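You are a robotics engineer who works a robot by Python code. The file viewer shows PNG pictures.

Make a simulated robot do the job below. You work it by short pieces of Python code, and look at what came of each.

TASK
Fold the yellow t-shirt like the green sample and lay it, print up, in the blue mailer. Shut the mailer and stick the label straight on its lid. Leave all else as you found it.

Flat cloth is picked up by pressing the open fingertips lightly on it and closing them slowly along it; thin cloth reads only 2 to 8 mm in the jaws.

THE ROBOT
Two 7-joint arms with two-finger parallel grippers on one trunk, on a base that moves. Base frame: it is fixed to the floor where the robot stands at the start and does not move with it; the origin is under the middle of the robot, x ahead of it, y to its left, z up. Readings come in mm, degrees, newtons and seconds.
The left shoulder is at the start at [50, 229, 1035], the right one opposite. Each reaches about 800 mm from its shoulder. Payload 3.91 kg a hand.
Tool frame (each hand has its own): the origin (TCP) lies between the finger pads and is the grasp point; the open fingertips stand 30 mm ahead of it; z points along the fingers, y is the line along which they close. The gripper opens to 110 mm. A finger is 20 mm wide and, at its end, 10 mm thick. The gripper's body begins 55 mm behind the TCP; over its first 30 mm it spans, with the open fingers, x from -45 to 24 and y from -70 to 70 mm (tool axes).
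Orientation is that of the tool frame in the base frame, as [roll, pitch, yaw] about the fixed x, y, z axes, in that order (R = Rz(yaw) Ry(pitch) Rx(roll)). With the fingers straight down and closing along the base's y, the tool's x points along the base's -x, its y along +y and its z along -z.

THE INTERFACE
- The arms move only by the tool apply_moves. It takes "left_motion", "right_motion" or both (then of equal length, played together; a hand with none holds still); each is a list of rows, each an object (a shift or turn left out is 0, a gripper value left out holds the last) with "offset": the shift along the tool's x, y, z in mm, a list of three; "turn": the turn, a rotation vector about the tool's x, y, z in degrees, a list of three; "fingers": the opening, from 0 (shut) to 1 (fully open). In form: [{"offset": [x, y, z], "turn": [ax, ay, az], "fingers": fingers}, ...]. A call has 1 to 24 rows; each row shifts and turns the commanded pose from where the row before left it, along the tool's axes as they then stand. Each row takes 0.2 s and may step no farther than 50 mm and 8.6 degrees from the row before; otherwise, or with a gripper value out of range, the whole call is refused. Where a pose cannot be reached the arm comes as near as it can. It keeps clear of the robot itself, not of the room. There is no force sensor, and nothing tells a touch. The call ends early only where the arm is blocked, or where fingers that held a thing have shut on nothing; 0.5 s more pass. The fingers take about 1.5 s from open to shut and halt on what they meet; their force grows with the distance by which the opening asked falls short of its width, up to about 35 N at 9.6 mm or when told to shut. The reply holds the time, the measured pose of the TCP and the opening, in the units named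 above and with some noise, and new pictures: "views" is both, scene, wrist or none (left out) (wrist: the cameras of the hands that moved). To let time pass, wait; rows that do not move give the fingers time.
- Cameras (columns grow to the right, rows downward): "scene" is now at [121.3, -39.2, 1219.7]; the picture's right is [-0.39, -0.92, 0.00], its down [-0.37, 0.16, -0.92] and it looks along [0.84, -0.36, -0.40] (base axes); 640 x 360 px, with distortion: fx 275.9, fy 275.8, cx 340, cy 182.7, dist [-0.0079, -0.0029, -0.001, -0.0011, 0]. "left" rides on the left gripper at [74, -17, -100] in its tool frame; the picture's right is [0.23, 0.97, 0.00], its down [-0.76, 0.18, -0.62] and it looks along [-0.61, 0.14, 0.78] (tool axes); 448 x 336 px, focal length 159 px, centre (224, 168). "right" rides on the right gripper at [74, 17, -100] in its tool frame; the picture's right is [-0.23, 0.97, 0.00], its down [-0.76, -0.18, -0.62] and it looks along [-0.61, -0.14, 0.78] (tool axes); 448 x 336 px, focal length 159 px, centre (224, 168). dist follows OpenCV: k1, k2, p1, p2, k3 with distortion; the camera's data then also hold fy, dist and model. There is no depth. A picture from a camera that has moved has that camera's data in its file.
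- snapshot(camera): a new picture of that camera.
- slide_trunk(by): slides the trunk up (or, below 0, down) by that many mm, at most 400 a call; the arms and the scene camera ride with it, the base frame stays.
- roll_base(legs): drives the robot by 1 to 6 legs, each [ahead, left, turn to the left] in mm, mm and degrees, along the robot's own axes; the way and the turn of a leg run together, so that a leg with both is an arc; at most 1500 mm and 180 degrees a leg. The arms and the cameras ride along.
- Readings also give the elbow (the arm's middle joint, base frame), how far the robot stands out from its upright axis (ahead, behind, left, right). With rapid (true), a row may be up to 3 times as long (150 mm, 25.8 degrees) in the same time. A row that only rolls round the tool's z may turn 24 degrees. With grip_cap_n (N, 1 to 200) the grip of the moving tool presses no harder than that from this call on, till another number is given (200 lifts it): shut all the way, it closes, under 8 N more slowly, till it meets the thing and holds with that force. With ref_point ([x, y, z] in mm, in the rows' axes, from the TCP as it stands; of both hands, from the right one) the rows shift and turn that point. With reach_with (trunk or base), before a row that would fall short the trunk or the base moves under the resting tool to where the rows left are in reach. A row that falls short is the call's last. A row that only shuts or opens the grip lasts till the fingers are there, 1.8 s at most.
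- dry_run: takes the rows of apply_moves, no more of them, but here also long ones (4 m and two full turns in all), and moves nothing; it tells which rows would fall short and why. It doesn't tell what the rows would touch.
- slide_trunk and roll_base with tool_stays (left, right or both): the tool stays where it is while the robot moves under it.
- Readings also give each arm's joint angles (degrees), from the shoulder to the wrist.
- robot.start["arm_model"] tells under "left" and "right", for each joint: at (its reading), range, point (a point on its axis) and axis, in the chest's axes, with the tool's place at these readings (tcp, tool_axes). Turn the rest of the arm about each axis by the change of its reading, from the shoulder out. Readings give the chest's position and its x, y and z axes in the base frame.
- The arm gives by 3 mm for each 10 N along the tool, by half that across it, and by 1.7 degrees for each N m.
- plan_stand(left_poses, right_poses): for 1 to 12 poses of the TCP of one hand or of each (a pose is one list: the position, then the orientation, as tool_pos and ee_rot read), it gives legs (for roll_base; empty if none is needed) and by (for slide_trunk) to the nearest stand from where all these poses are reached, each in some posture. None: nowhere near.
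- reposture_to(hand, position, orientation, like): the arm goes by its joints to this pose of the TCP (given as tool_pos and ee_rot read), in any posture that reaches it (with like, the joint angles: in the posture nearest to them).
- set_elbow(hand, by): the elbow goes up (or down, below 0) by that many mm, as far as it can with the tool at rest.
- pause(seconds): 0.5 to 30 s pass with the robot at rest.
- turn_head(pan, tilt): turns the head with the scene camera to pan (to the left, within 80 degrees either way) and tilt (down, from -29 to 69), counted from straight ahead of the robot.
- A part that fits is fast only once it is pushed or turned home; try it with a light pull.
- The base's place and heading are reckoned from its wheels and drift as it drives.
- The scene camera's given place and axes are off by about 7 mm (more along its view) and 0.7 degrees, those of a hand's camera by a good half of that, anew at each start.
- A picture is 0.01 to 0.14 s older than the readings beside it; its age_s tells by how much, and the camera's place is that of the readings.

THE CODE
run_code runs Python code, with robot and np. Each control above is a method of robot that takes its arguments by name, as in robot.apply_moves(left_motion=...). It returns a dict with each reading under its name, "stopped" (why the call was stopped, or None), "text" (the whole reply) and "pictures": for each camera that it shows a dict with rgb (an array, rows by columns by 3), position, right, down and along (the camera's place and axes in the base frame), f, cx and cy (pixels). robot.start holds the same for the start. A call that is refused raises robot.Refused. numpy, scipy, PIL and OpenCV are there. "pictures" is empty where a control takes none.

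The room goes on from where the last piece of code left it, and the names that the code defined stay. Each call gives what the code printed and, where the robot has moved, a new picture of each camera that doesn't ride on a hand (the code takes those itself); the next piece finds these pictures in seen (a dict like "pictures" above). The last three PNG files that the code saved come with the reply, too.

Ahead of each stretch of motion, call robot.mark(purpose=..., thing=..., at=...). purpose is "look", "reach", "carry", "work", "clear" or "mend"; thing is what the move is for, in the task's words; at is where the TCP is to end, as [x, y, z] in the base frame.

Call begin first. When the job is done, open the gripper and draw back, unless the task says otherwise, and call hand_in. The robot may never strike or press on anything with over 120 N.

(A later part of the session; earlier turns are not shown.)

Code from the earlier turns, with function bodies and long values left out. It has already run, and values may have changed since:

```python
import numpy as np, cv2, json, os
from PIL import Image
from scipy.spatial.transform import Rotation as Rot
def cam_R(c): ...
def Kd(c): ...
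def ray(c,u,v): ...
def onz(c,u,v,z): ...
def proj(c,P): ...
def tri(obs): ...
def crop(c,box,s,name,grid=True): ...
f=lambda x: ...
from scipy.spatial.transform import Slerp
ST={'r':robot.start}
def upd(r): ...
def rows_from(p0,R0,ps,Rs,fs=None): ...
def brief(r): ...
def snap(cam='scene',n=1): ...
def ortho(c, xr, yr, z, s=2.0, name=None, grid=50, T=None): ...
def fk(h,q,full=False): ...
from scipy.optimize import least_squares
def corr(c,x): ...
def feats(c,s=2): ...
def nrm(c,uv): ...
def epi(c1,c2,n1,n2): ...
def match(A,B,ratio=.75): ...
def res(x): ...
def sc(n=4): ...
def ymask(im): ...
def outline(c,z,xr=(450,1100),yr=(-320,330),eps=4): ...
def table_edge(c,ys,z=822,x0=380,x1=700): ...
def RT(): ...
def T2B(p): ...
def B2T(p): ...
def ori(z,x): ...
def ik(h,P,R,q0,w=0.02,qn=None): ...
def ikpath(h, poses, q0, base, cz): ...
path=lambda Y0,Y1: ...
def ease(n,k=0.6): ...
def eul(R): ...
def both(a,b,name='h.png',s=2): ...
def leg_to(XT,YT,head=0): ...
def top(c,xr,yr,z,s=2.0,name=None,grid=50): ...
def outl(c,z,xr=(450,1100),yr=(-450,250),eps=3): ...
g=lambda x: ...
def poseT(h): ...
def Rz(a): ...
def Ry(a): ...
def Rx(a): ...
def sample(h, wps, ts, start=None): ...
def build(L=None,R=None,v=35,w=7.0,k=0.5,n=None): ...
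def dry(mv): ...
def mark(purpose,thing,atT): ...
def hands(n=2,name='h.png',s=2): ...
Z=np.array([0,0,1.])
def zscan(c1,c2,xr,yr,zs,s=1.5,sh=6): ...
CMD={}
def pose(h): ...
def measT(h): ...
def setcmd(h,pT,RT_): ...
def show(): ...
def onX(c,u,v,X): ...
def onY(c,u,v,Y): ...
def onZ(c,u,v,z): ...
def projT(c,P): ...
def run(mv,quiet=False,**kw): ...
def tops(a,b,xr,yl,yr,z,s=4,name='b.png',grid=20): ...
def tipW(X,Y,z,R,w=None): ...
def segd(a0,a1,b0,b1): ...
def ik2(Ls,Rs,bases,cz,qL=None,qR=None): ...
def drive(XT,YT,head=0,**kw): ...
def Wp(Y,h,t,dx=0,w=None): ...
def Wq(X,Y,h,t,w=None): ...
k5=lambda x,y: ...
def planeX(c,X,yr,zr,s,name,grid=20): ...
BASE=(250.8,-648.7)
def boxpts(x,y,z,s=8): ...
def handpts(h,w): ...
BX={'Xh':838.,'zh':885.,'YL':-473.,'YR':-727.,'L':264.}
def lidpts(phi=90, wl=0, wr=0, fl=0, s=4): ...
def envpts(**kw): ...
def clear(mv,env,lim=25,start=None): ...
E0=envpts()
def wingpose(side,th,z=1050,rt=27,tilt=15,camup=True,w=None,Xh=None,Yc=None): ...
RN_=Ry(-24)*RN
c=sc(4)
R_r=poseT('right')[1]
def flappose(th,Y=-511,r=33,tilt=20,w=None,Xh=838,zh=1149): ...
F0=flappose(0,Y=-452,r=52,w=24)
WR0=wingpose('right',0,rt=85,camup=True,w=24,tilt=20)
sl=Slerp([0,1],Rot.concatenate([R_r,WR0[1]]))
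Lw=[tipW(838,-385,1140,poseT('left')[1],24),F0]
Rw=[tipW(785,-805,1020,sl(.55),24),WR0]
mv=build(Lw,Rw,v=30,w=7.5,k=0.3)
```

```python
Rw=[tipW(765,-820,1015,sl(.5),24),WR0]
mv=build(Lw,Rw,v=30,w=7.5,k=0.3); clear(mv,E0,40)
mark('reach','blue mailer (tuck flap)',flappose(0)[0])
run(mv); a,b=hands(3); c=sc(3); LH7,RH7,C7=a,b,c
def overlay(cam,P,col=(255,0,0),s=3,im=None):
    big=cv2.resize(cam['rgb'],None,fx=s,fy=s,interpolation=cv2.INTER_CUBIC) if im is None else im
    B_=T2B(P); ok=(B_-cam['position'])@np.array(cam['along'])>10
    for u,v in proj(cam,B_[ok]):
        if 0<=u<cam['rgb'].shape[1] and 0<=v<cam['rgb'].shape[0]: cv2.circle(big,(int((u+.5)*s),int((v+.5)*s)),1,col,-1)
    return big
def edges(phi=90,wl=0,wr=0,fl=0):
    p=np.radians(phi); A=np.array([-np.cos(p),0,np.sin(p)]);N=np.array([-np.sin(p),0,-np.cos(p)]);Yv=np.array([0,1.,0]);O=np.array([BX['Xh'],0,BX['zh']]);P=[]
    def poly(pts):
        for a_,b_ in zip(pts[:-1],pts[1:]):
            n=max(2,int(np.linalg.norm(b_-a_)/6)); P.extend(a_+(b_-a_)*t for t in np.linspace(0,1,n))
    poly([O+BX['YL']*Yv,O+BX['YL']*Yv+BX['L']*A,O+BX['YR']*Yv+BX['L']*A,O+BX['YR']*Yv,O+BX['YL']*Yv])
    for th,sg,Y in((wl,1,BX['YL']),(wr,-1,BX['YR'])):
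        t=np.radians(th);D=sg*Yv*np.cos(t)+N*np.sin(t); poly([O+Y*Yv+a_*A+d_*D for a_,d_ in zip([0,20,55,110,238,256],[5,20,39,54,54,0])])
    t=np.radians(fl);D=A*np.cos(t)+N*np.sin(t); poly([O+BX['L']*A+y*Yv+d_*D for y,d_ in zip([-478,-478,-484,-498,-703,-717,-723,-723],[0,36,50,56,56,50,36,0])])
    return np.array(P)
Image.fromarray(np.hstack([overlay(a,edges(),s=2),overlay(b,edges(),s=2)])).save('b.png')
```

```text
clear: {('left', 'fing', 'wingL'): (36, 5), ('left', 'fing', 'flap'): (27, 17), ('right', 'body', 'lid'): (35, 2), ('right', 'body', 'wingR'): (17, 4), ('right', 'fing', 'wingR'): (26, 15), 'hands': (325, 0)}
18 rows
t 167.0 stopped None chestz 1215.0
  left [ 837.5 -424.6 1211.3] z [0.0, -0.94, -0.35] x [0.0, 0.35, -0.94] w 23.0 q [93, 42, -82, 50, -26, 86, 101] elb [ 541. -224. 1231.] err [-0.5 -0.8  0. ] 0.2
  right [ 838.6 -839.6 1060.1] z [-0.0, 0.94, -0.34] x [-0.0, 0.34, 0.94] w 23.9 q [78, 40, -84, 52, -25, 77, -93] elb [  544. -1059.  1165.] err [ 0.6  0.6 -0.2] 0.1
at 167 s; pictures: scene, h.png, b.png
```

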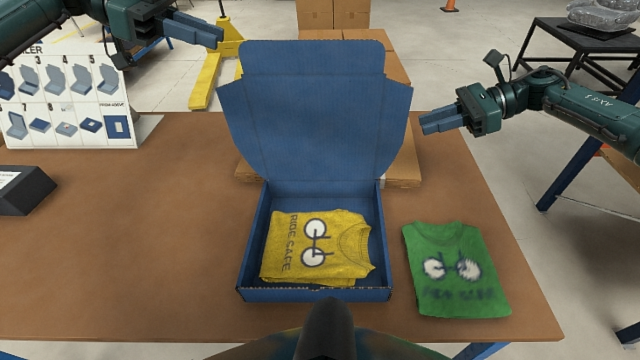

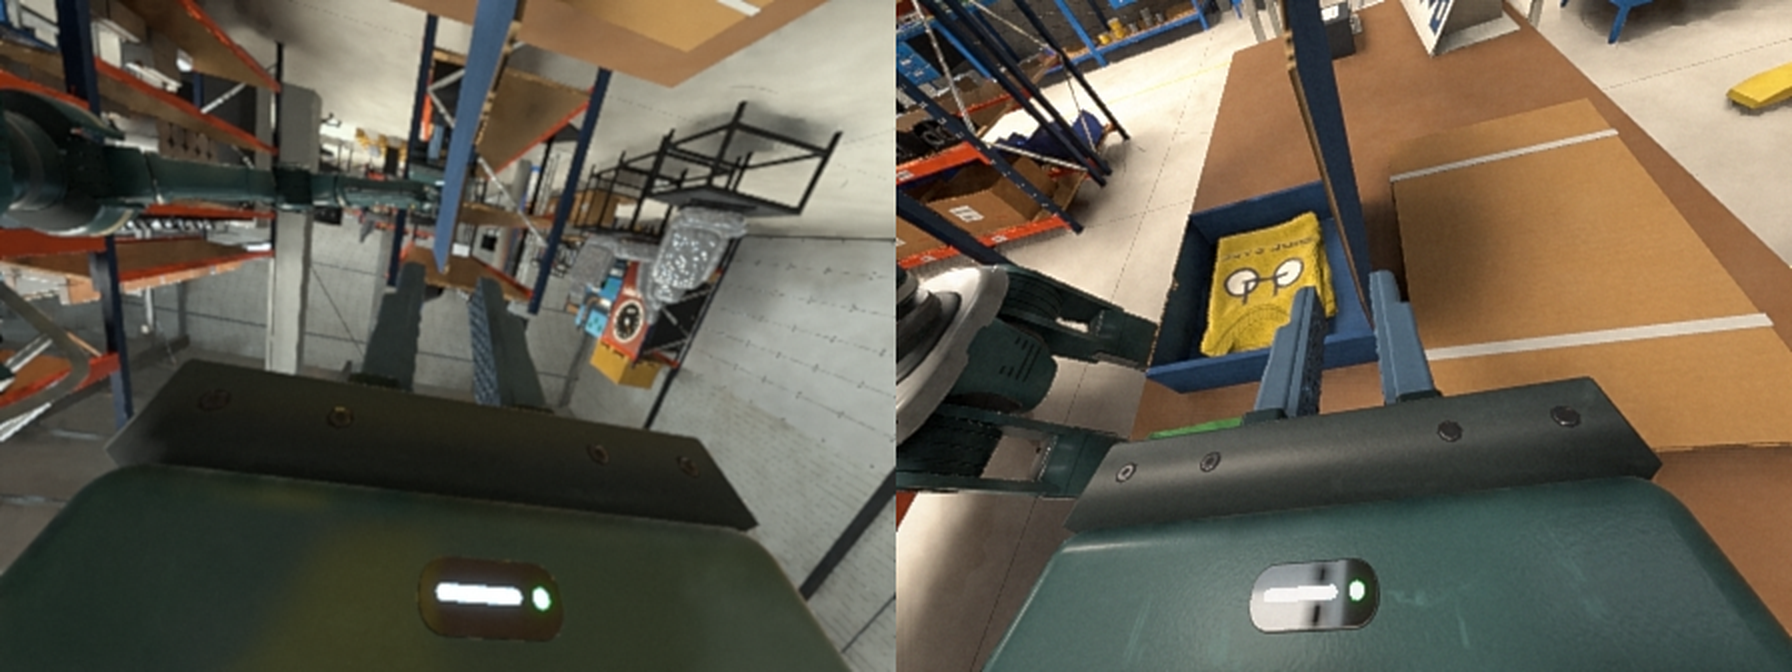

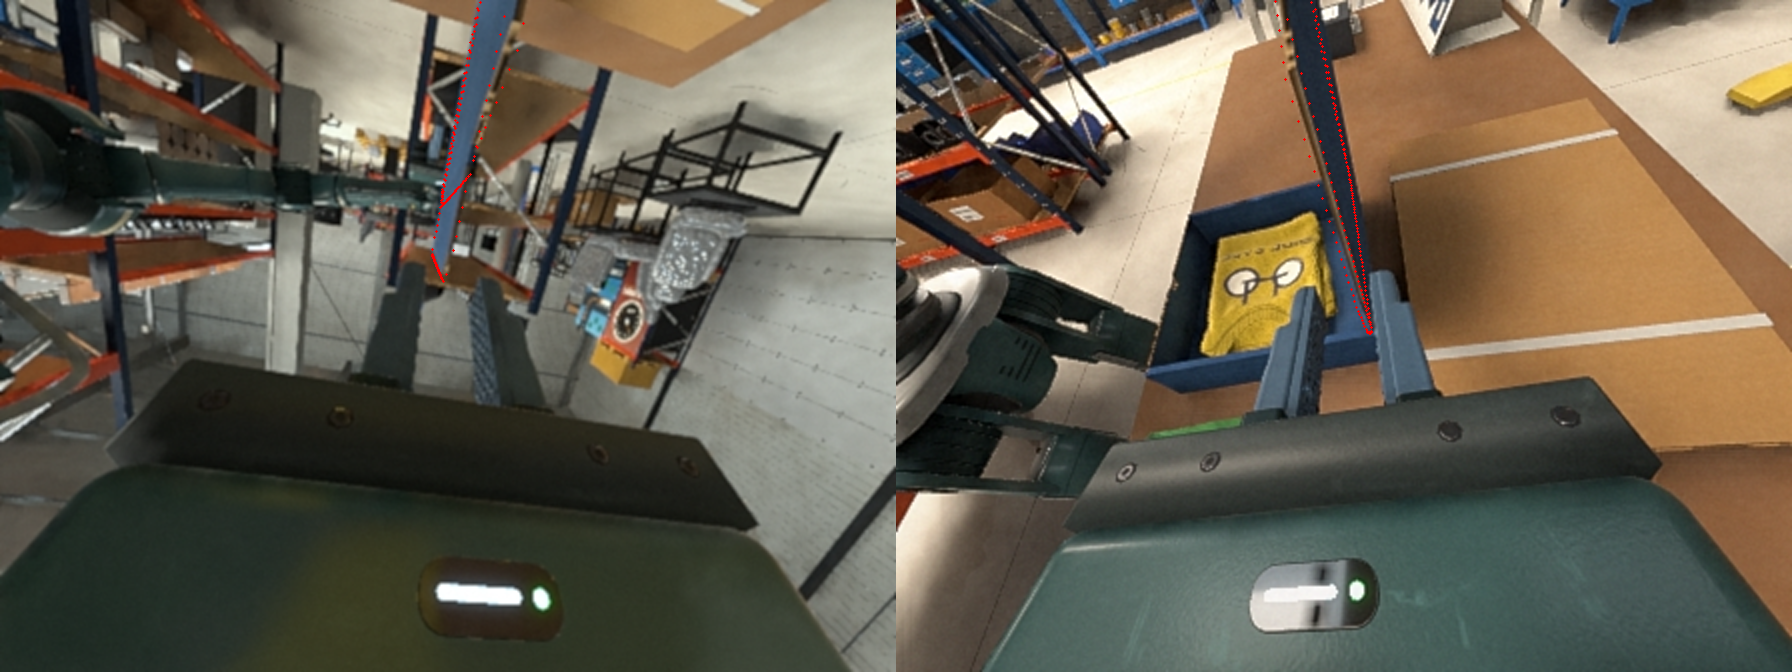

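```python
FP=lambda th,w=None,**k: flappose(th,**{**dict(Y=-513,r=36,tilt=18,Xh=839.5,zh=1145,w=w),**k})
m1=build([FP(0,24,Y=-480,r=46),FP(0,9)],None,v=10,k=0.3)
sv=dict(CMD); setcmd('left',*FP(0)[:2]); m2=build([FP(t) for t in range(20,141,20)],None,v=20,w=6,k=0.3)
for t in (100,140):
    clear(build([FP(t)],None,n=1,v=1000,w=1000,k=0),{k:v for k,v in envpts(fl=t).items() if k!='flap'},20)
CMD.clear();CMD.update(sv)
mv={'left_motion':m1['left_motion']+m2['left_motion']}; dry(mv)
run(m1); a=snap('left',2); c=sc(2); crop(c,(150,0,450,150),5,'a.png'); crop(a,(0,0,448,336),2.5,'b.png',grid=False)
```

```text
clear: {}
clear: {('left', 'fing', 'lid'): (1, 0), ('left', 'fing', 'wingL'): (3, 0), ('left', 'body', 'wingL'): (1, 0)}
36 rows: every row is in reach
8 rows
t 169.3 stopped None chestz 1215.0
  left [ 838.9 -484.9 1190.2] z [0.0, -0.95, -0.31] x [0.0, 0.31, -0.95] w 8.3 q [89, 40, -81, 58, -26, 75, 102] elb [ 549. -233. 1215.] err [-0.6 -0.4 -0.1] 0.2
  right [ 838.  -840.1 1060.2] z [-0.0, 0.94, -0.34] x [-0.0, 0.34, 0.94] w 23.9 q [78, 40, -84, 52, -25, 76, -93] elb [  544. -1061.  1165.] err [ 0.   0.1 -0.1] 0.2
at 169 s; pictures: scene, a.png, b.png
```

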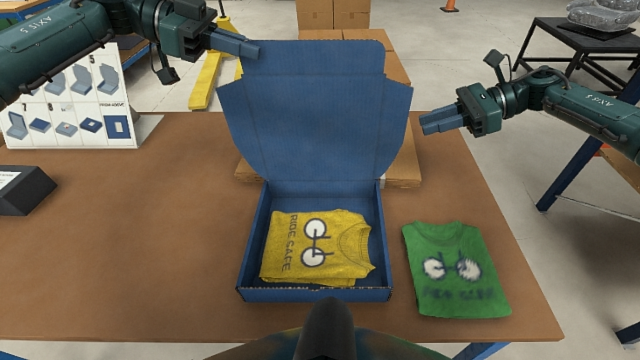

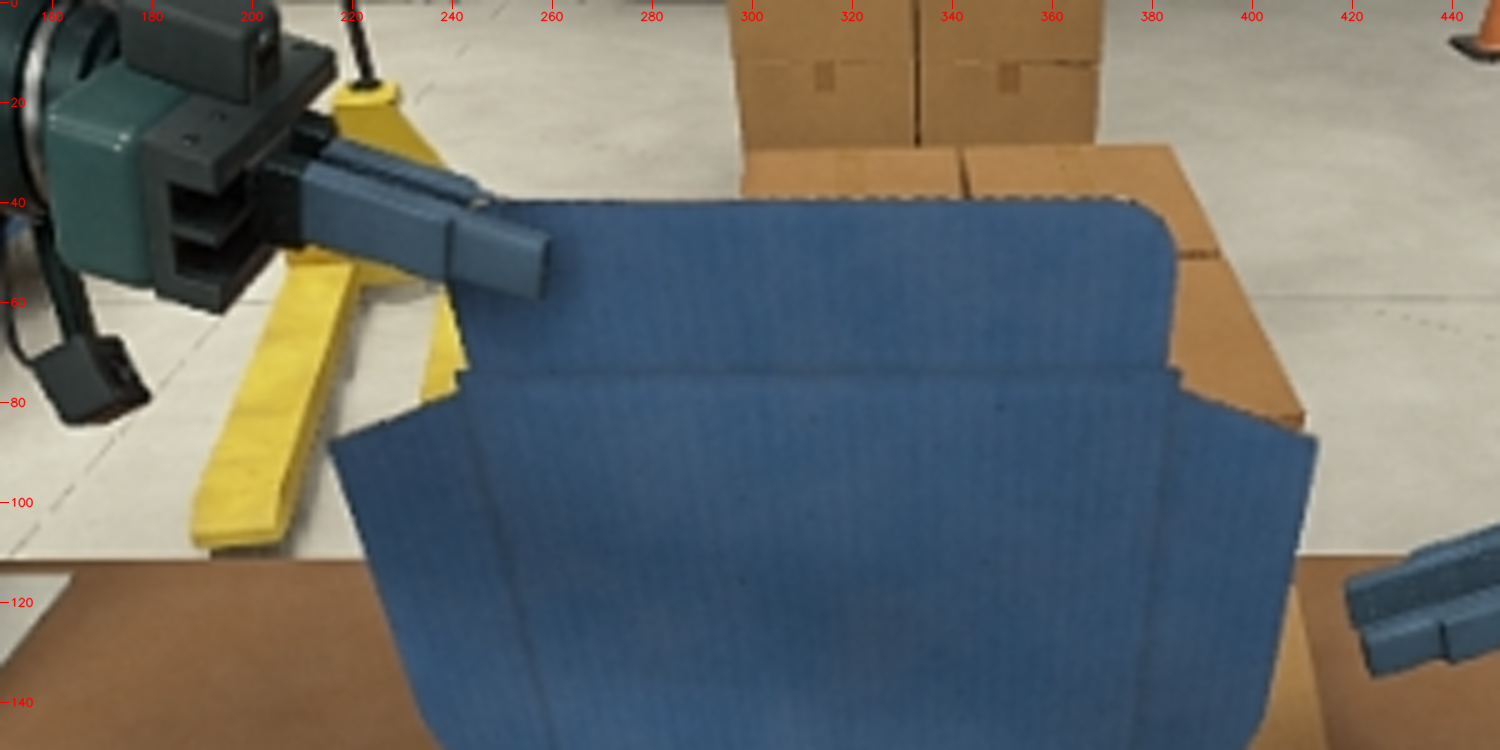

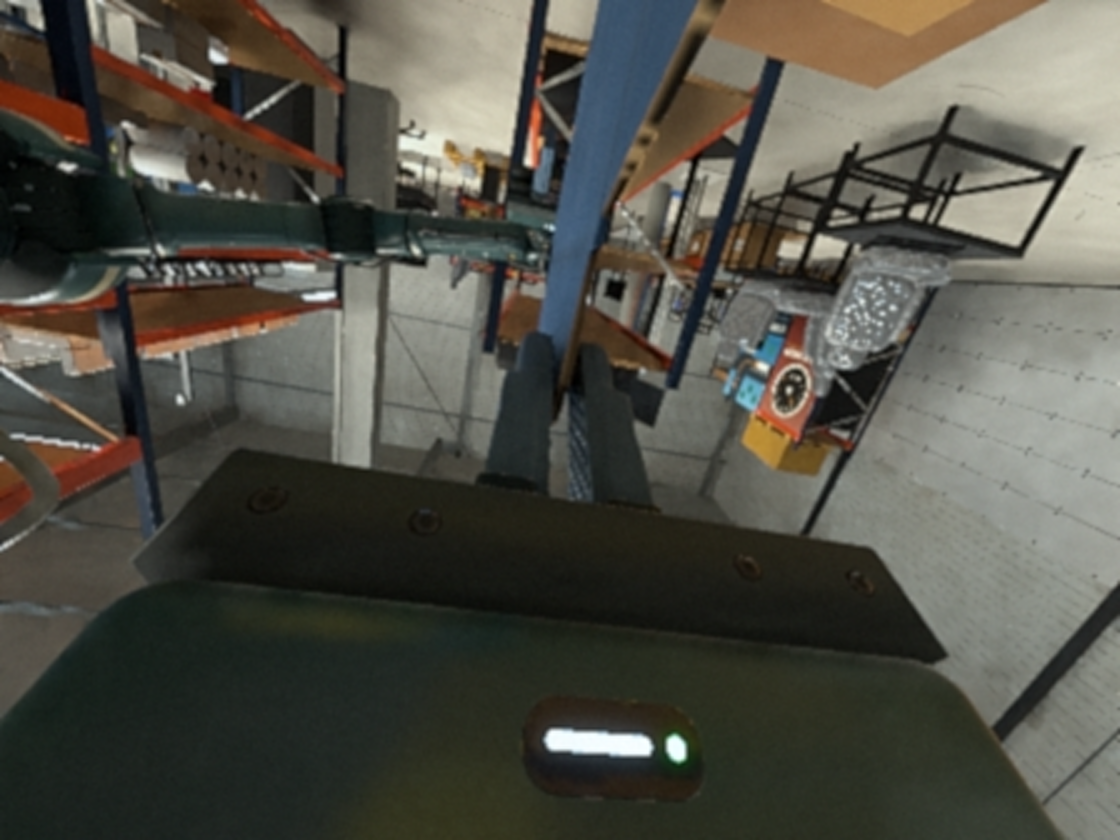

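```python
mark('work','blue mailer (tuck flap)',FP(130)[0])
m2=build([FP(t) for t in (20,40,60,80,100,115,130)],None,v=20,w=7,k=0.3); run(m2)
a,b=hands(2); c=sc(3)
Image.fromarray(overlay(c,edges(fl=120),s=5)[0:800,900:2300]).save('a.png')
```

```text
22 rows
t 174.2 stopped None chestz 1214.4
  left [ 803.3 -484.6 1118.7] z [0.24, -0.95, 0.2] x [0.72, 0.31, 0.62] w 8.7 q [42, 42, -38, 80, -27, 55, -37] elb [ 471. -219. 1049.] err [-1.5 -0.1  2.8] 0.5
  right [ 837.6 -840.2 1060.5] z [-0.0, 0.94, -0.34] x [-0.0, 0.34, 0.94] w 23.9 q [78, 40, -84, 52, -25, 76, -93] elb [  544. -1061.  1165.] err [-0.4  0.   0.2] 0.2
at 174 s; pictures: scene, h.png, a.png
```

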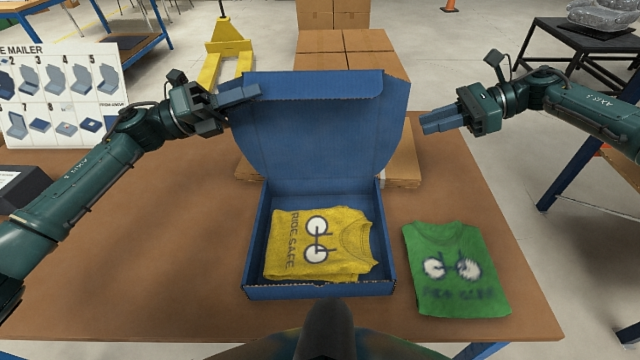

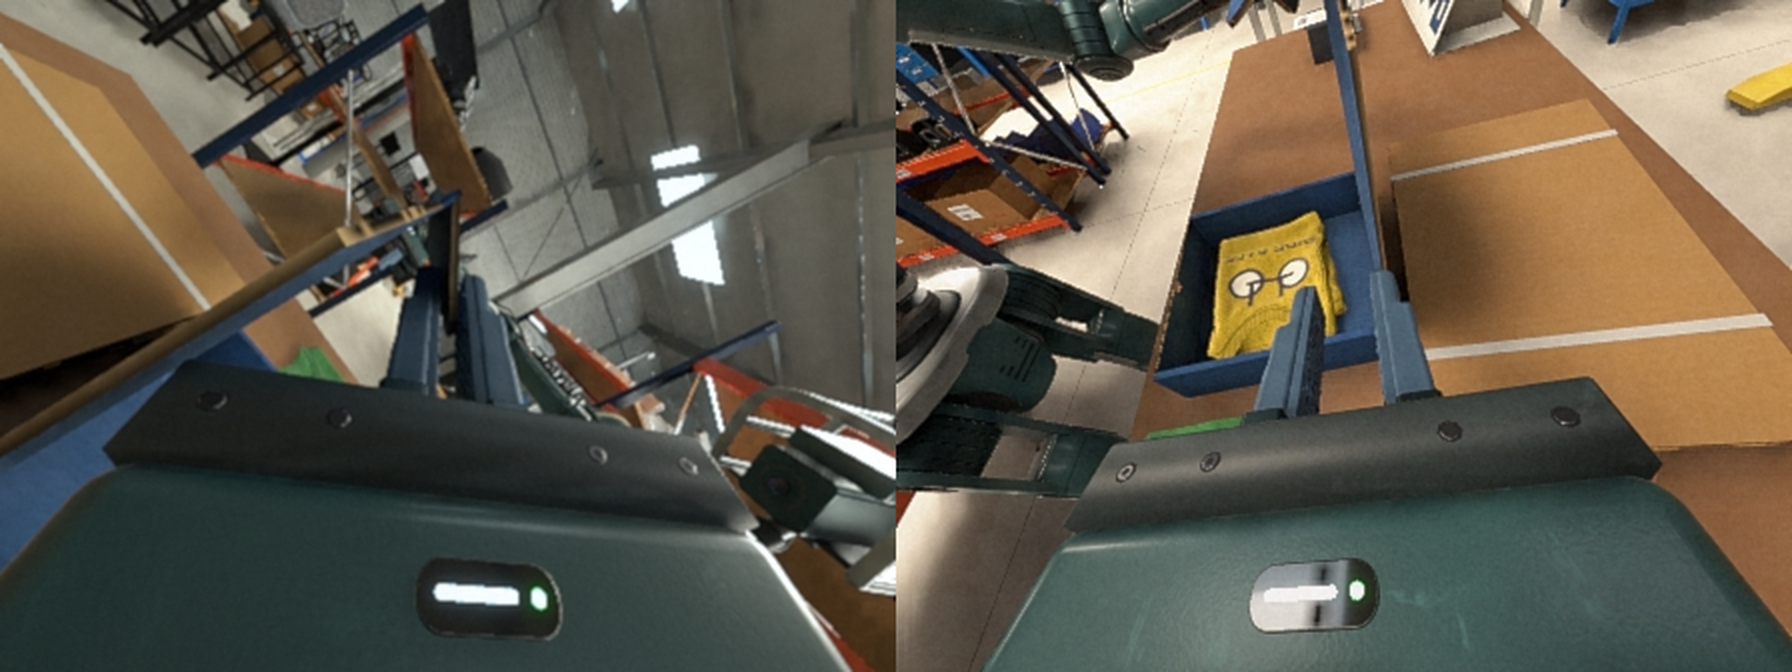

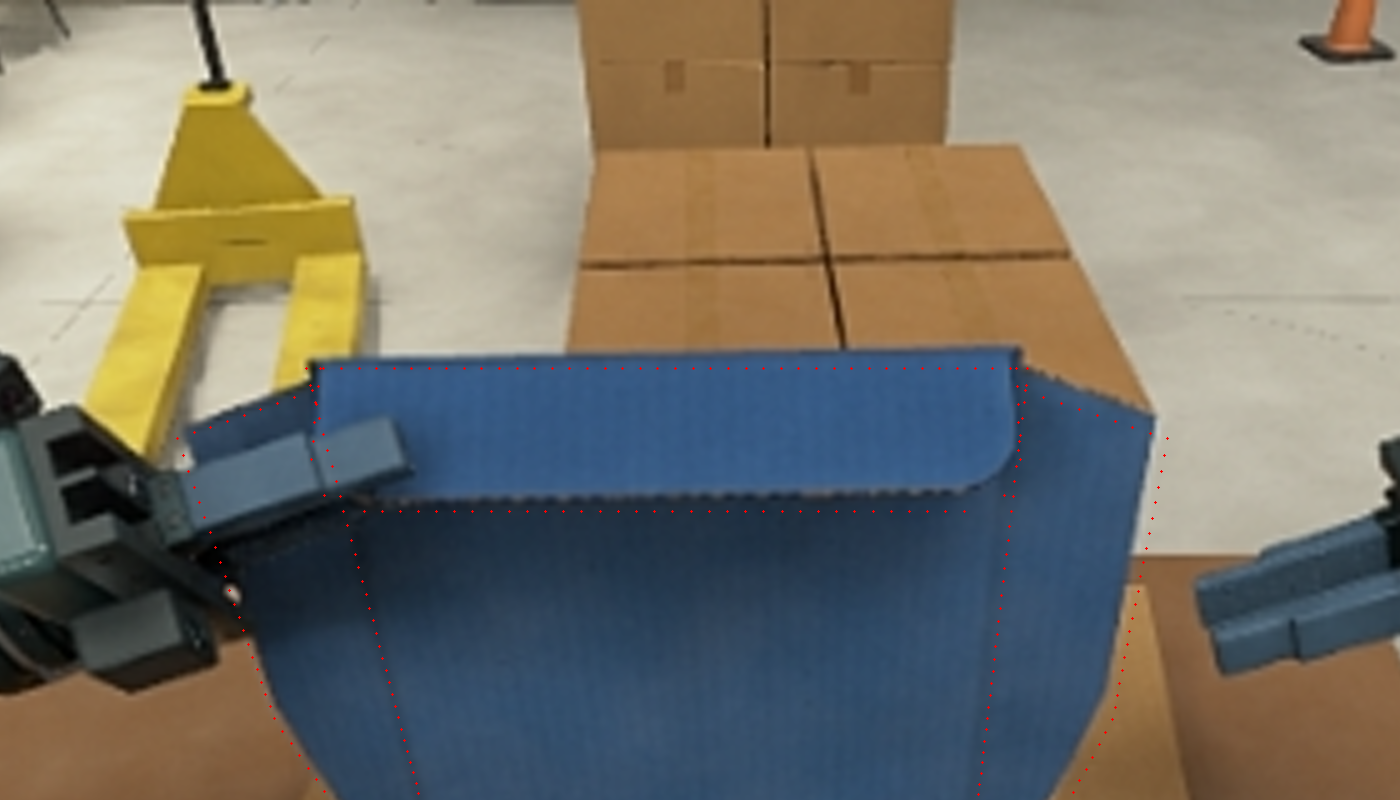

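```python
m2=build([FP(115,18),FP(100,26,Y=-505,r=42)],None,v=10,w=6,k=0.3); run(m2)
a,b=hands(2); c=sc(3)
Image.fromarray(overlay(c,edges(fl=90),s=5)[0:800,900:2300]).save('a.png')
```

```text
6 rows
t 175.8 stopped None chestz 1214.4
  left [ 788.4 -477.1 1136.7] z [0.31, -0.95, 0.06] x [0.94, 0.31, 0.17] w 26.0 q [49, 53, -47, 91, -26, 45, -2] elb [ 456. -177. 1095.] err [-0.6 -0.6  0.6] 0.3
  right [ 837.9 -840.2 1060.3] z [-0.0, 0.94, -0.34] x [-0.0, 0.34, 0.94] w 23.9 q [78, 40, -84, 52, -25, 76, -93] elb [  544. -1061.  1165.] err [-0.1 -0.   0. ] 0.2
at 176 s; pictures: scene, h.png, a.png
```

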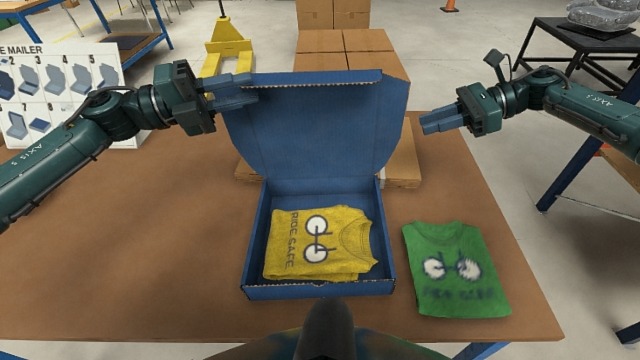

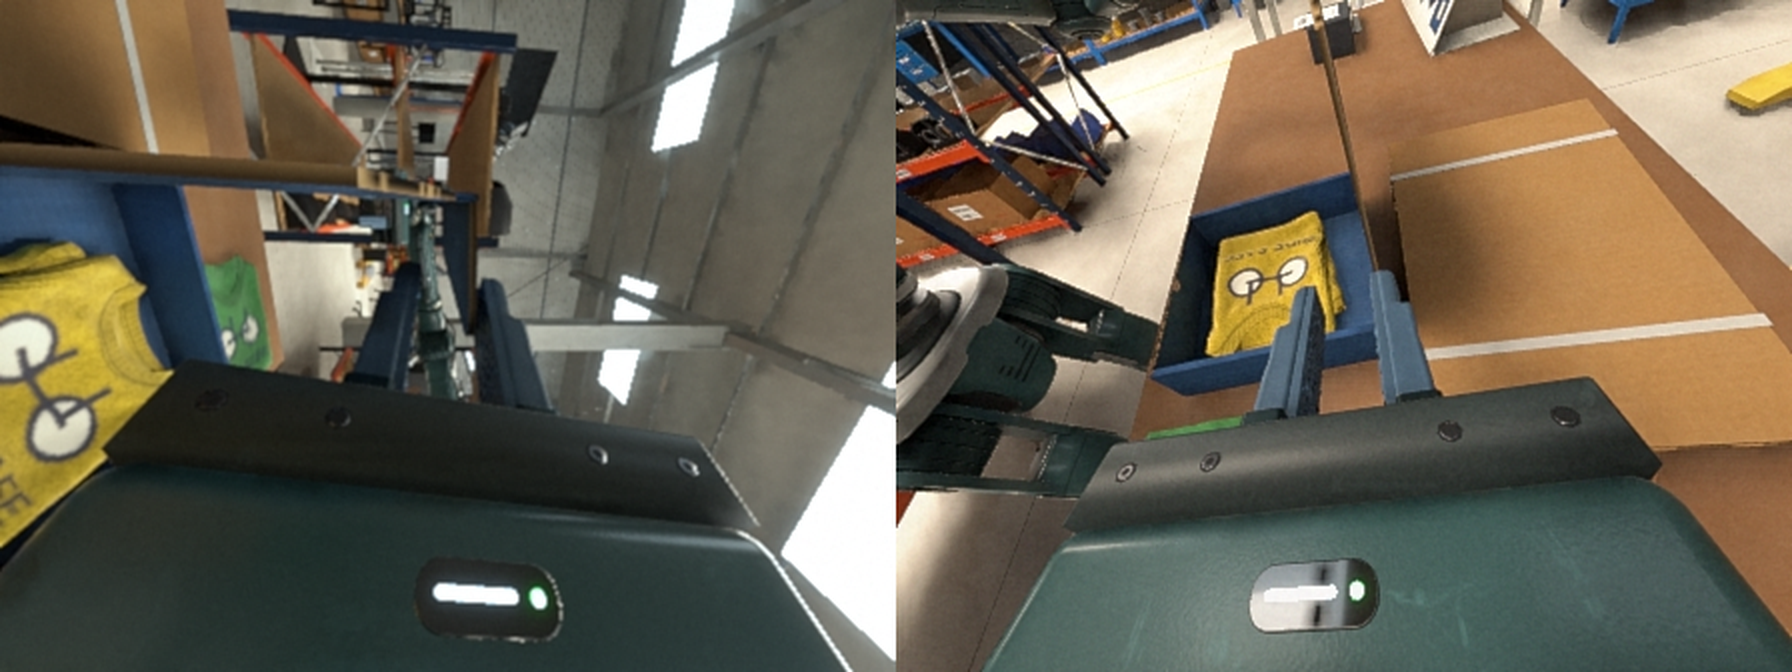

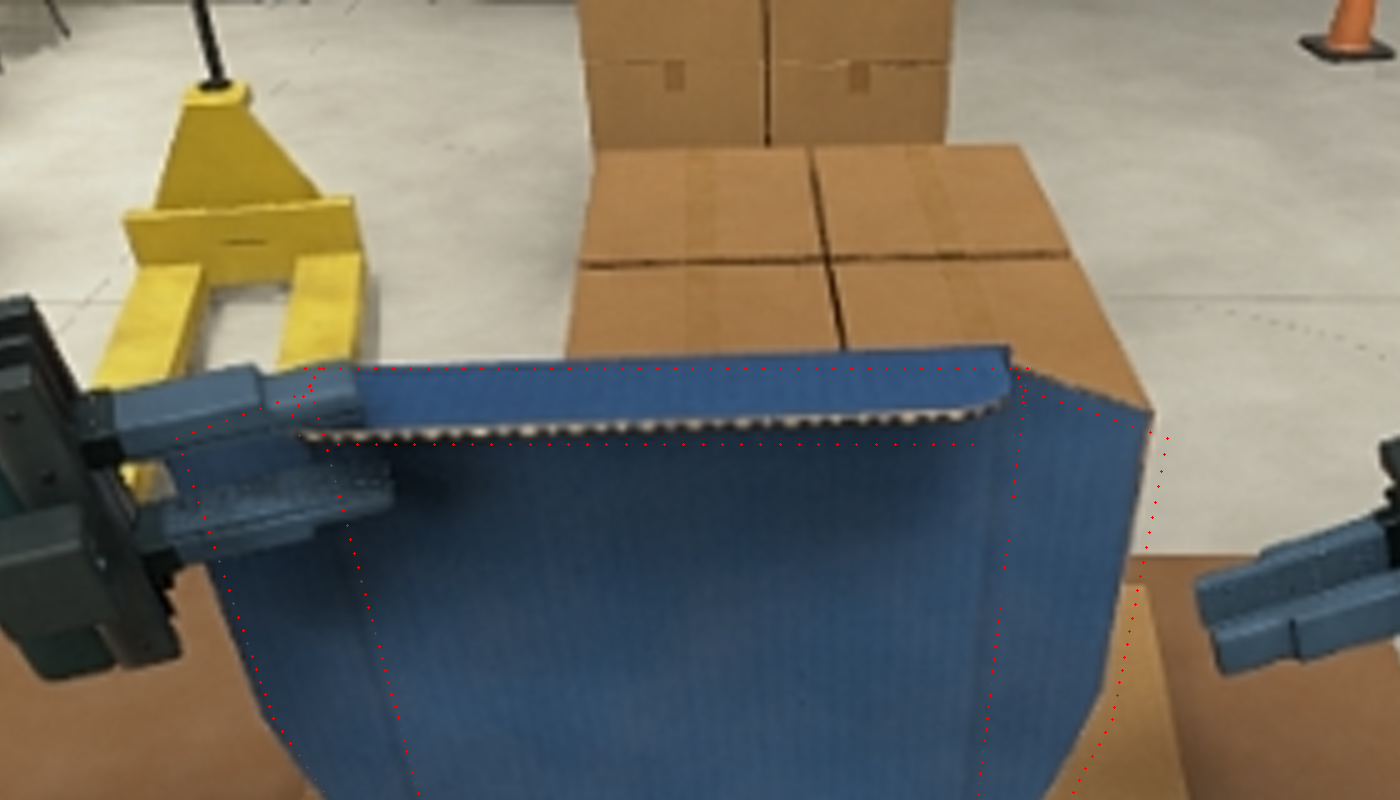

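```python
mark('clear','blue mailer (tuck flap)',FP(95,Y=-450,r=55)[0])
m2=build([FP(92,40,Y=-485,r=48),FP(95,40,Y=-445,r=58)],None,v=12,w=6,k=0.3); run(m2)
a,b=hands(2); c=sc(4)
Image.fromarray(overlay(c,edges(fl=60),s=5)[0:1600,900:2300]).save('a.png')
```

```text
7 rows
t 177.5 stopped None chestz 1214.5
  left [ 771.7 -416.3 1139.2] z [0.31, -0.95, 0.03] x [0.95, 0.31, 0.08] w 40.0 q [48, 62, -47, 90, -20, 52, 0] elb [ 425. -151. 1118.] err [-0.8  0.1  0.1] 0.2
  right [ 838.  -840.1 1060.3] z [-0.0, 0.94, -0.34] x [-0.0, 0.34, 0.94] w 23.9 q [78, 40, -84, 52, -25, 76, -93] elb [  544. -1061.  1165.] err [0.  0.1 0. ] 0.2
at 178 s; pictures: scene, h.png, a.png
```

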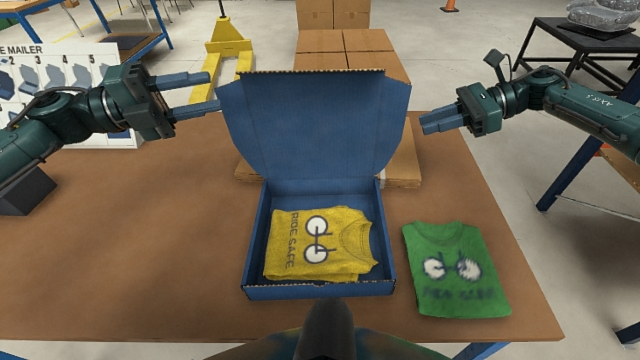

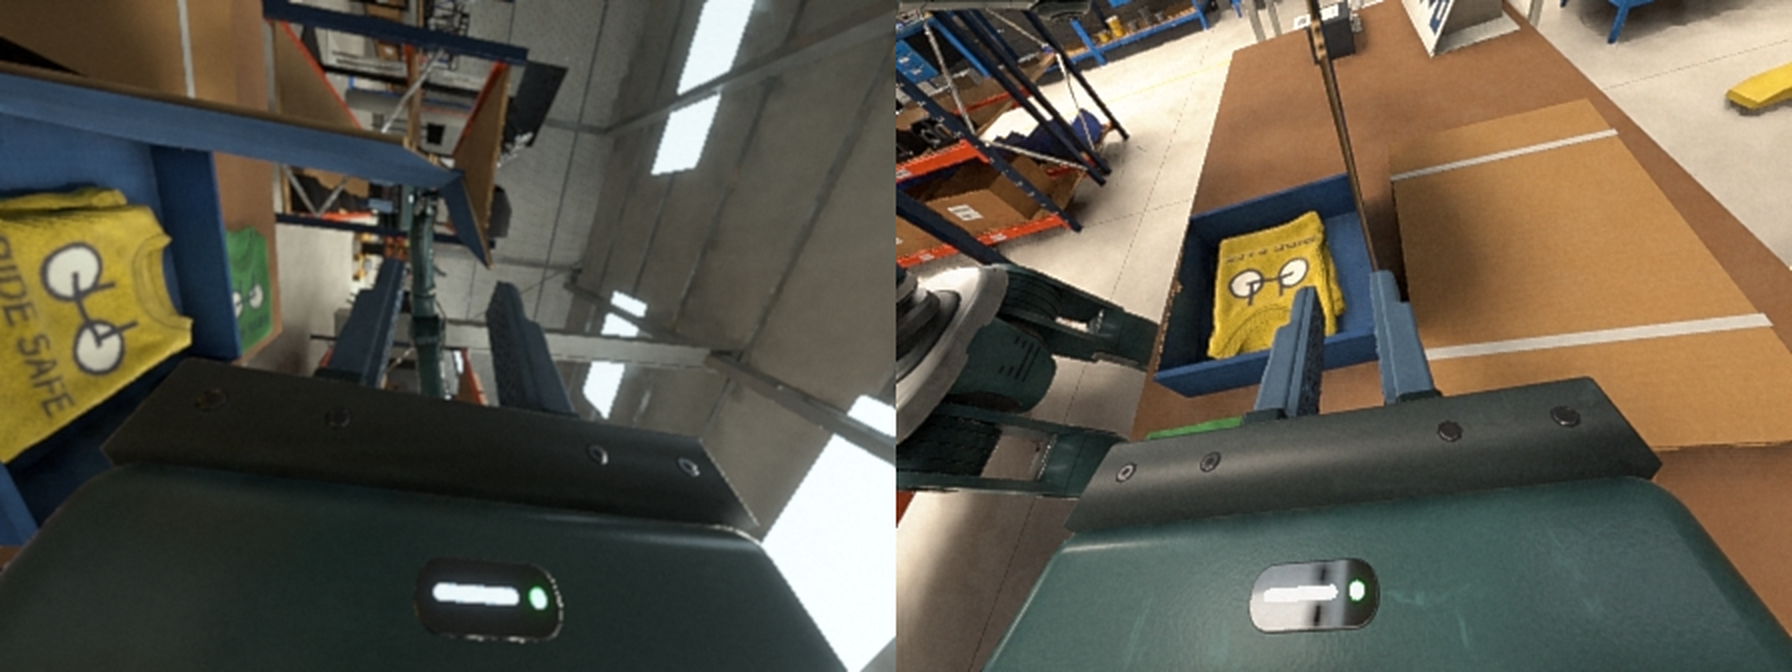

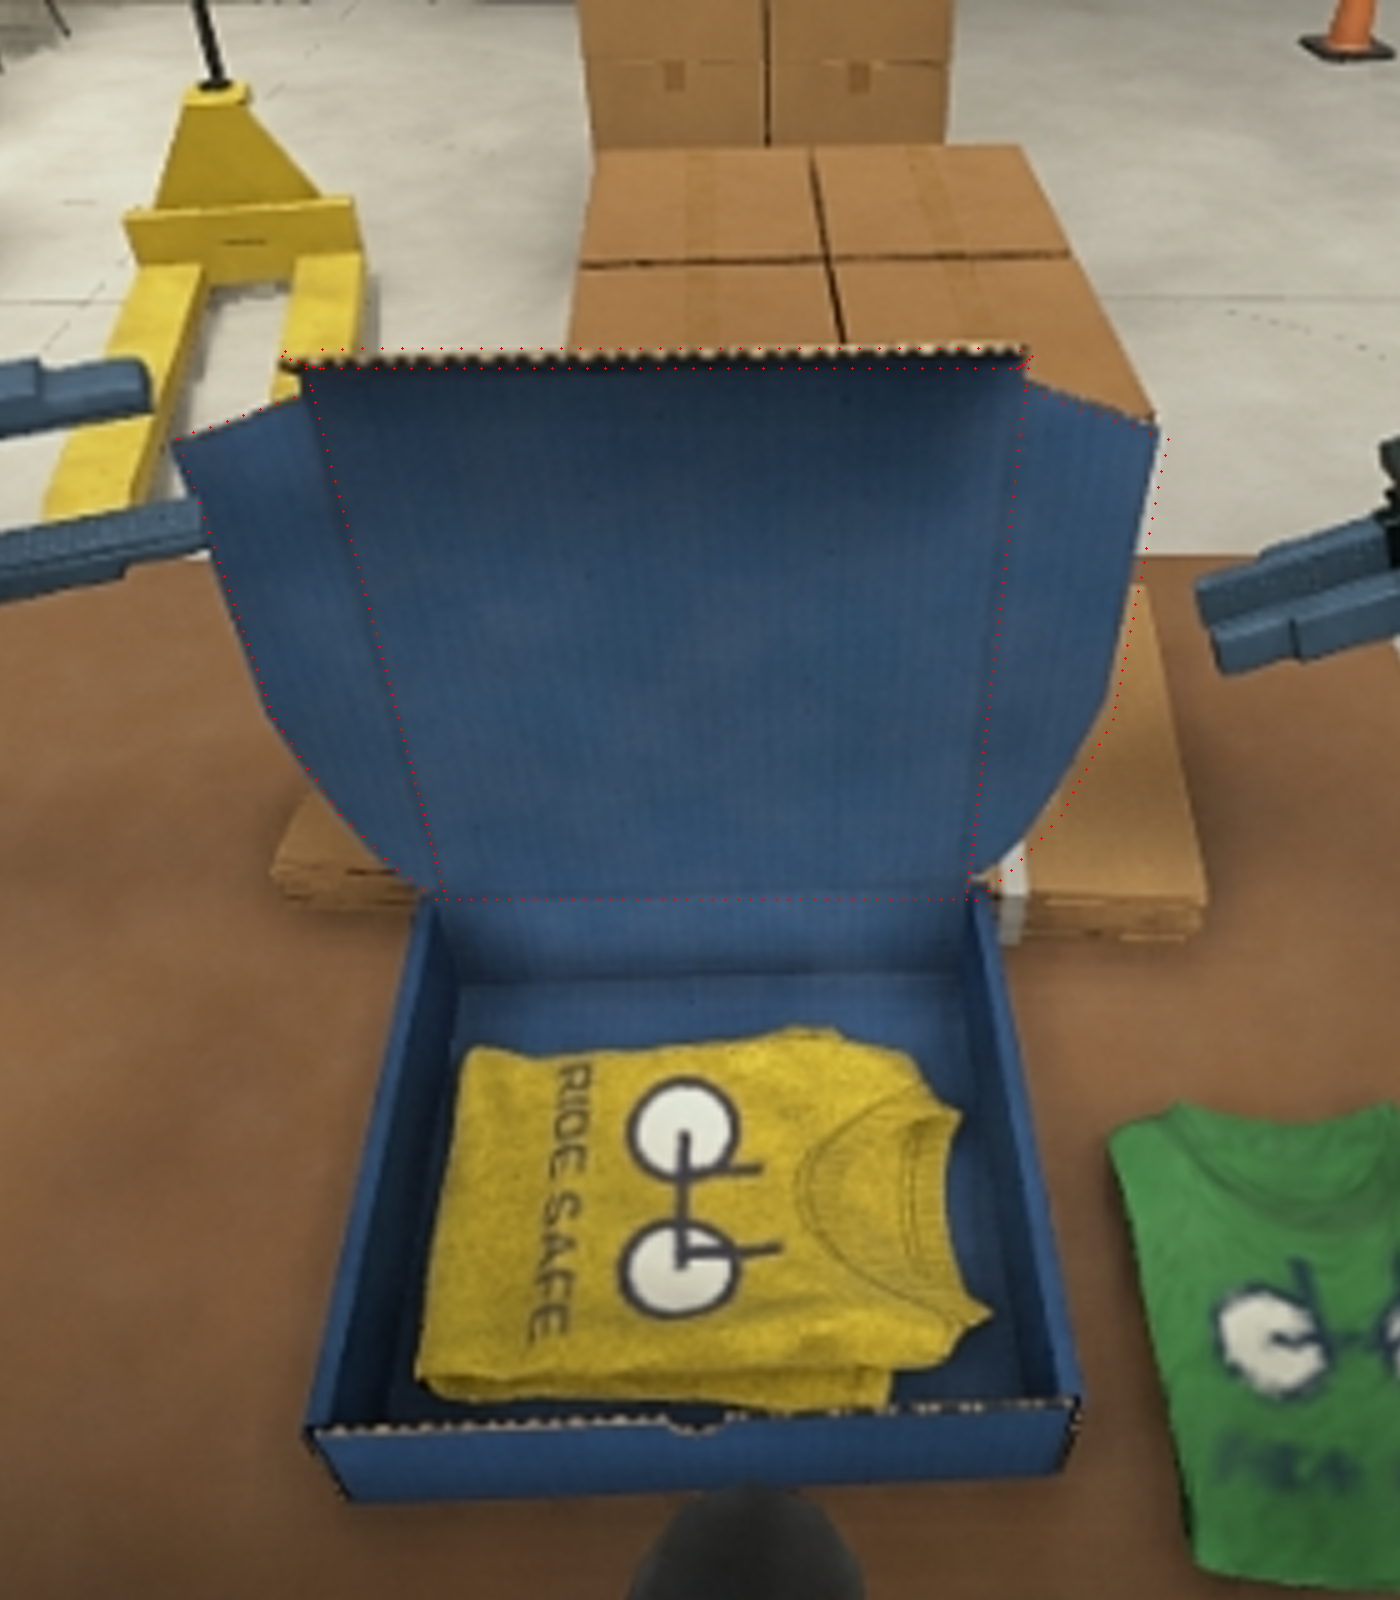

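```python
C8=c;LH8=a;RH8=b
# box frame: origin at hinge centre on the table plane, x away from robot; BP=(X,Y,yaw)
G={'D':268.,'W':140.,'H':63.,'hw':127.,'L':264.}
def Bx(P,BP): return Rz(BP[2]).apply(np.array(P,float))+np.array([BP[0],BP[1],822.])
def lidP(a_,y,n,phi):
    p=np.radians(phi); return np.array([-np.cos(p)*a_-np.sin(p)*n,y,G['H']+np.sin(p)*a_-np.cos(p)*n])
def fitbox(cam,obs,x0,free=(0,1,2,3),verbose=True):
    x0=np.array(x0,float)
    def rs(y):
        x=x0.copy();x[list(free)]=y
        return np.concatenate([projT(cam,Bx(fn(x),x[:3]))[0]-uv for fn,uv in obs])
    o=least_squares(rs,x0[list(free)]); x=x0.copy();x[list(free)]=o.x
    if verbose: print(x,np.round(o.fun,1).tolist())
    return x
k=lambda x,y:np.array([(900+x+.5)/5-.5,(y+.5)/5-.5])
fix=lambda *P:(lambda x:np.array(P,float))
wing=lambda sg,a_,d_,i:(lambda x:lidP(a_,sg*(G['hw']+d_*np.cos(np.radians(x[i]))),d_*np.sin(np.radians(x[i])),x[3]))
obs=[(fix(-G['D'],G['W'],G['H']),k(304,1428)),(fix(-G['D'],-G['W'],G['H']),k(1083,1398)),(fix(-G['D']-1,G['W'],0),k(346,1503)),(fix(-G['D']-1,-G['W'],0),k(1066,1472)),
(fix(0,G['W'],G['H']),k(418,900)),(fix(0,-G['W'],G['H']),k(997,890)),(wing(1,238,54,4),k(171,440)),(wing(-1,238,54,5),k(1160,426)),(wing(1,110,54,4),k(268,714)),(wing(-1,110,54,5),k(1107,698))]
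BP=fitbox(c,obs,[840,-602,2,90,0,0,65])
def edges(x):
    P=[]
    def poly(pts):
        for a_,b_ in zip(pts[:-1],pts[1:]):
            a_=np.array(a_,float);b_=np.array(b_,float);n=max(2,int(np.linalg.norm(b_-a_)/6)); P.extend(a_+(b_-a_)*t for t in np.linspace(0,1,n))
    hw,L,W,D,H=G['hw'],G['L'],G['W'],G['D'],G['H']
    poly([lidP(0,hw,0,x[3]),lidP(L,hw,0,x[3]),lidP(L,-hw,0,x[3]),lidP(0,-hw,0,x[3]),lidP(0,hw,0,x[3])])
    for sg,i in((1,4),(-1,5)): poly([wing(sg,a_,d_,i)(x) for a_,d_ in zip([0,20,55,110,238,256],[5,20,39,54,54,0])])
    t=np.radians(x[6]); poly([lidP(L+d_*np.cos(t),y,d_*np.sin(t),x[3]) for y,d_ in zip([122,122,116,102,-102,-116,-122,-122],[0,36,50,56,56,50,36,0])])
    poly([(0,W,H),(-D,W,H),(-D,-W,H),(0,-W,H)]);poly([(0,W-9,H),(-D,W-9,H)]);poly([(0,-W+9,H),(-D,-W+9,H)]);poly([(-D,W,H),(-D,W,0),(-D,-W,0),(-D,-W,H)])
    return Bx(np.array(P),x[:3])
def ovl(x,c=None,a=None,b=None):
    if c is not None: Image.fromarray(overlay(c,edges(x),s=4)[150:1400,650:1950]).save('a.png')
    if a is not None: Image.fromarray(np.hstack([overlay(a,edges(x),s=2),overlay(b,edges(x),s=2)])).save('b.png')
ovl(BP,c,a,b)
```

```text
[ 845.2 -599.6    2.4   89.5    0.     0.    65. ] [-0.4, 0.3, 0.8, 0.5, -0.3, -0.2, -0.5, 0.4, 0.3, -0.7, -1.6, -1.8, 0.6, 0.4, 0.1, -0.7, 0.8, 1.3, -0.1, 0.4]
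at 178 s; pictures: a.png, b.png
```

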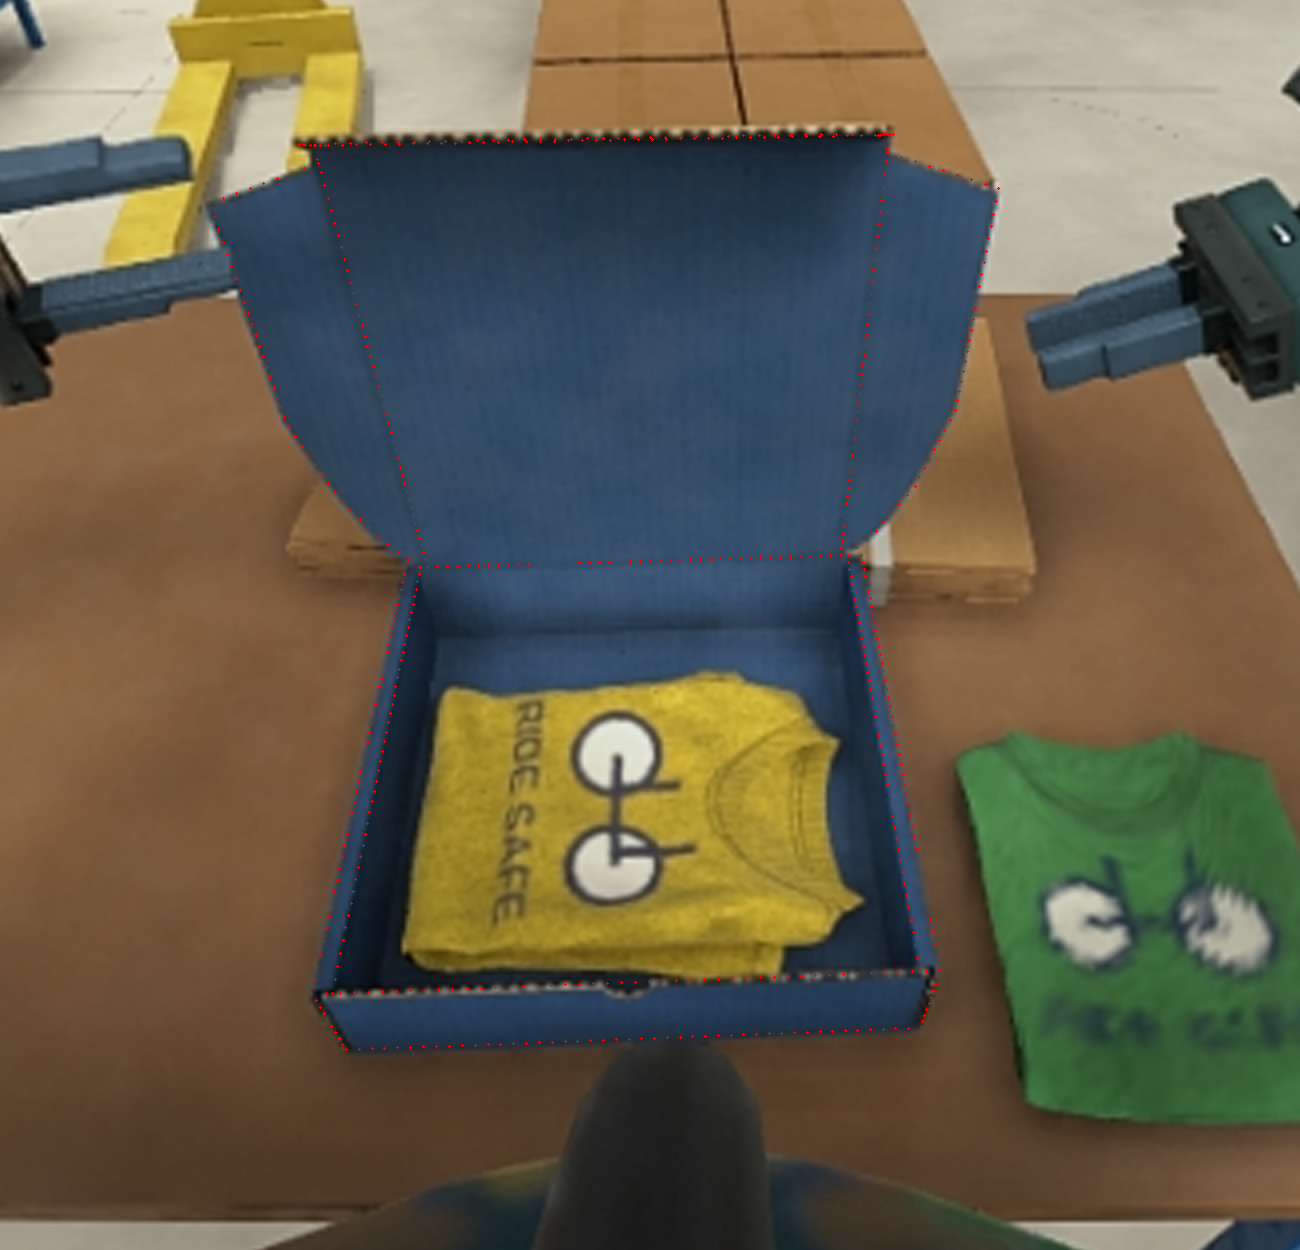

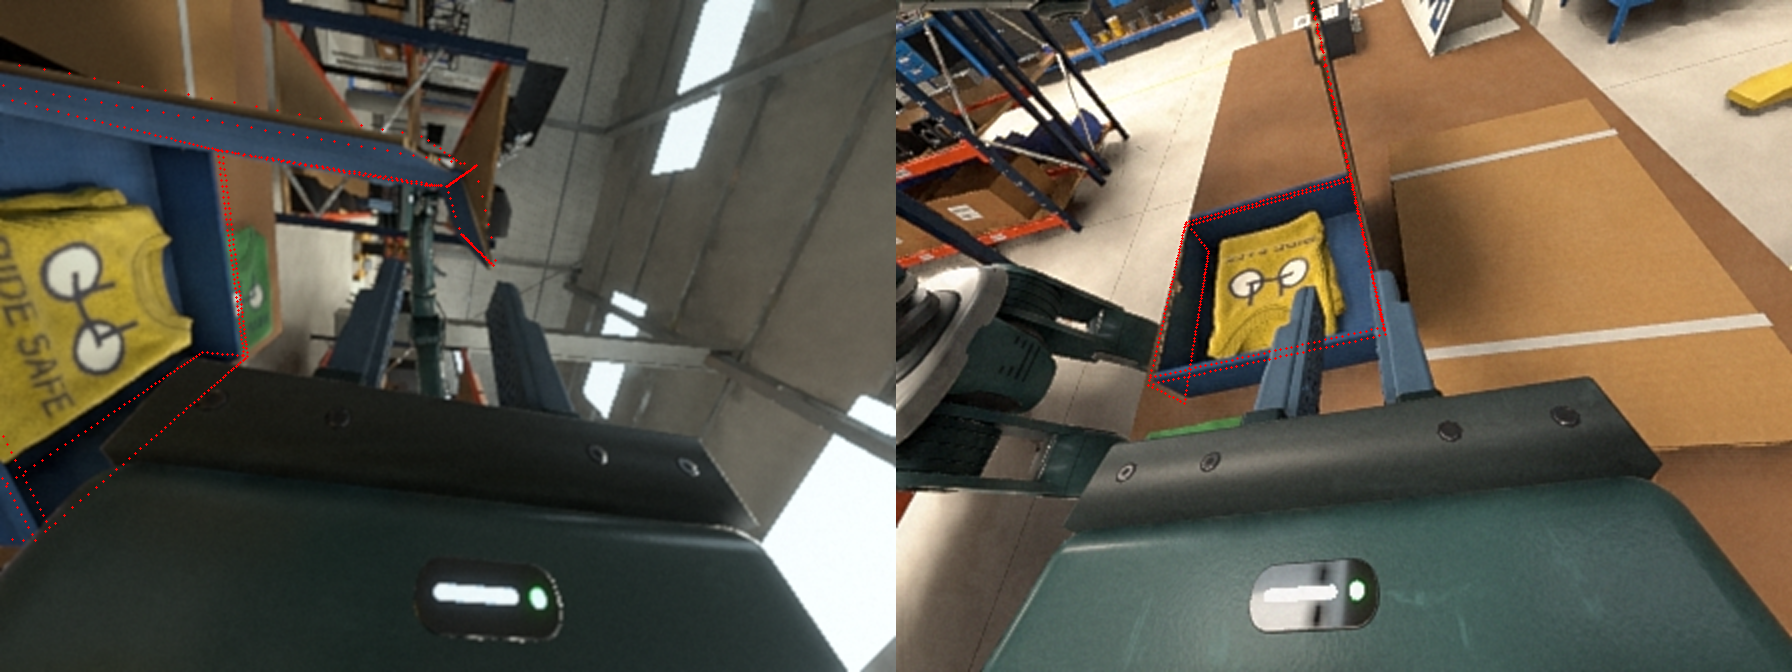

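```python
def fingedges(h,w=None):
    p,R=measT(h); w=ST['r'][h+'_width'] if w is None else w; P=[]
    for s in(1,-1):
        for y in(s*w/2,s*(w/2+10)):
            for x in(-10,10): P+= [(x,y,z) for z in np.arange(6,30.1,2)]
            P+=[(x,y,30) for x in np.arange(-10,10.1,2)]
        for x in(-10,10): P+=[(x,s*(w/2+t),30) for t in np.arange(0,10.1,2)]
    return R.apply(np.array(P,float))+p
im=overlay(c,np.vstack([fingedges('left'),fingedges('right')]),s=14)
Image.fromarray(np.hstack([im[14*62:14*140,14*175:14*230],im[14*90:14*168,14*410:14*465]])).save('a.png')
Image.fromarray(np.hstack([overlay(a,fingedges('left'),s=6)[6*110:6*210,6*150:6*300],overlay(b,fingedges('right'),s=6)[6*110:6*210,6*150:6*300]])).save('b.png')
```

```text
at 178 s; pictures: a.png, b.png
```

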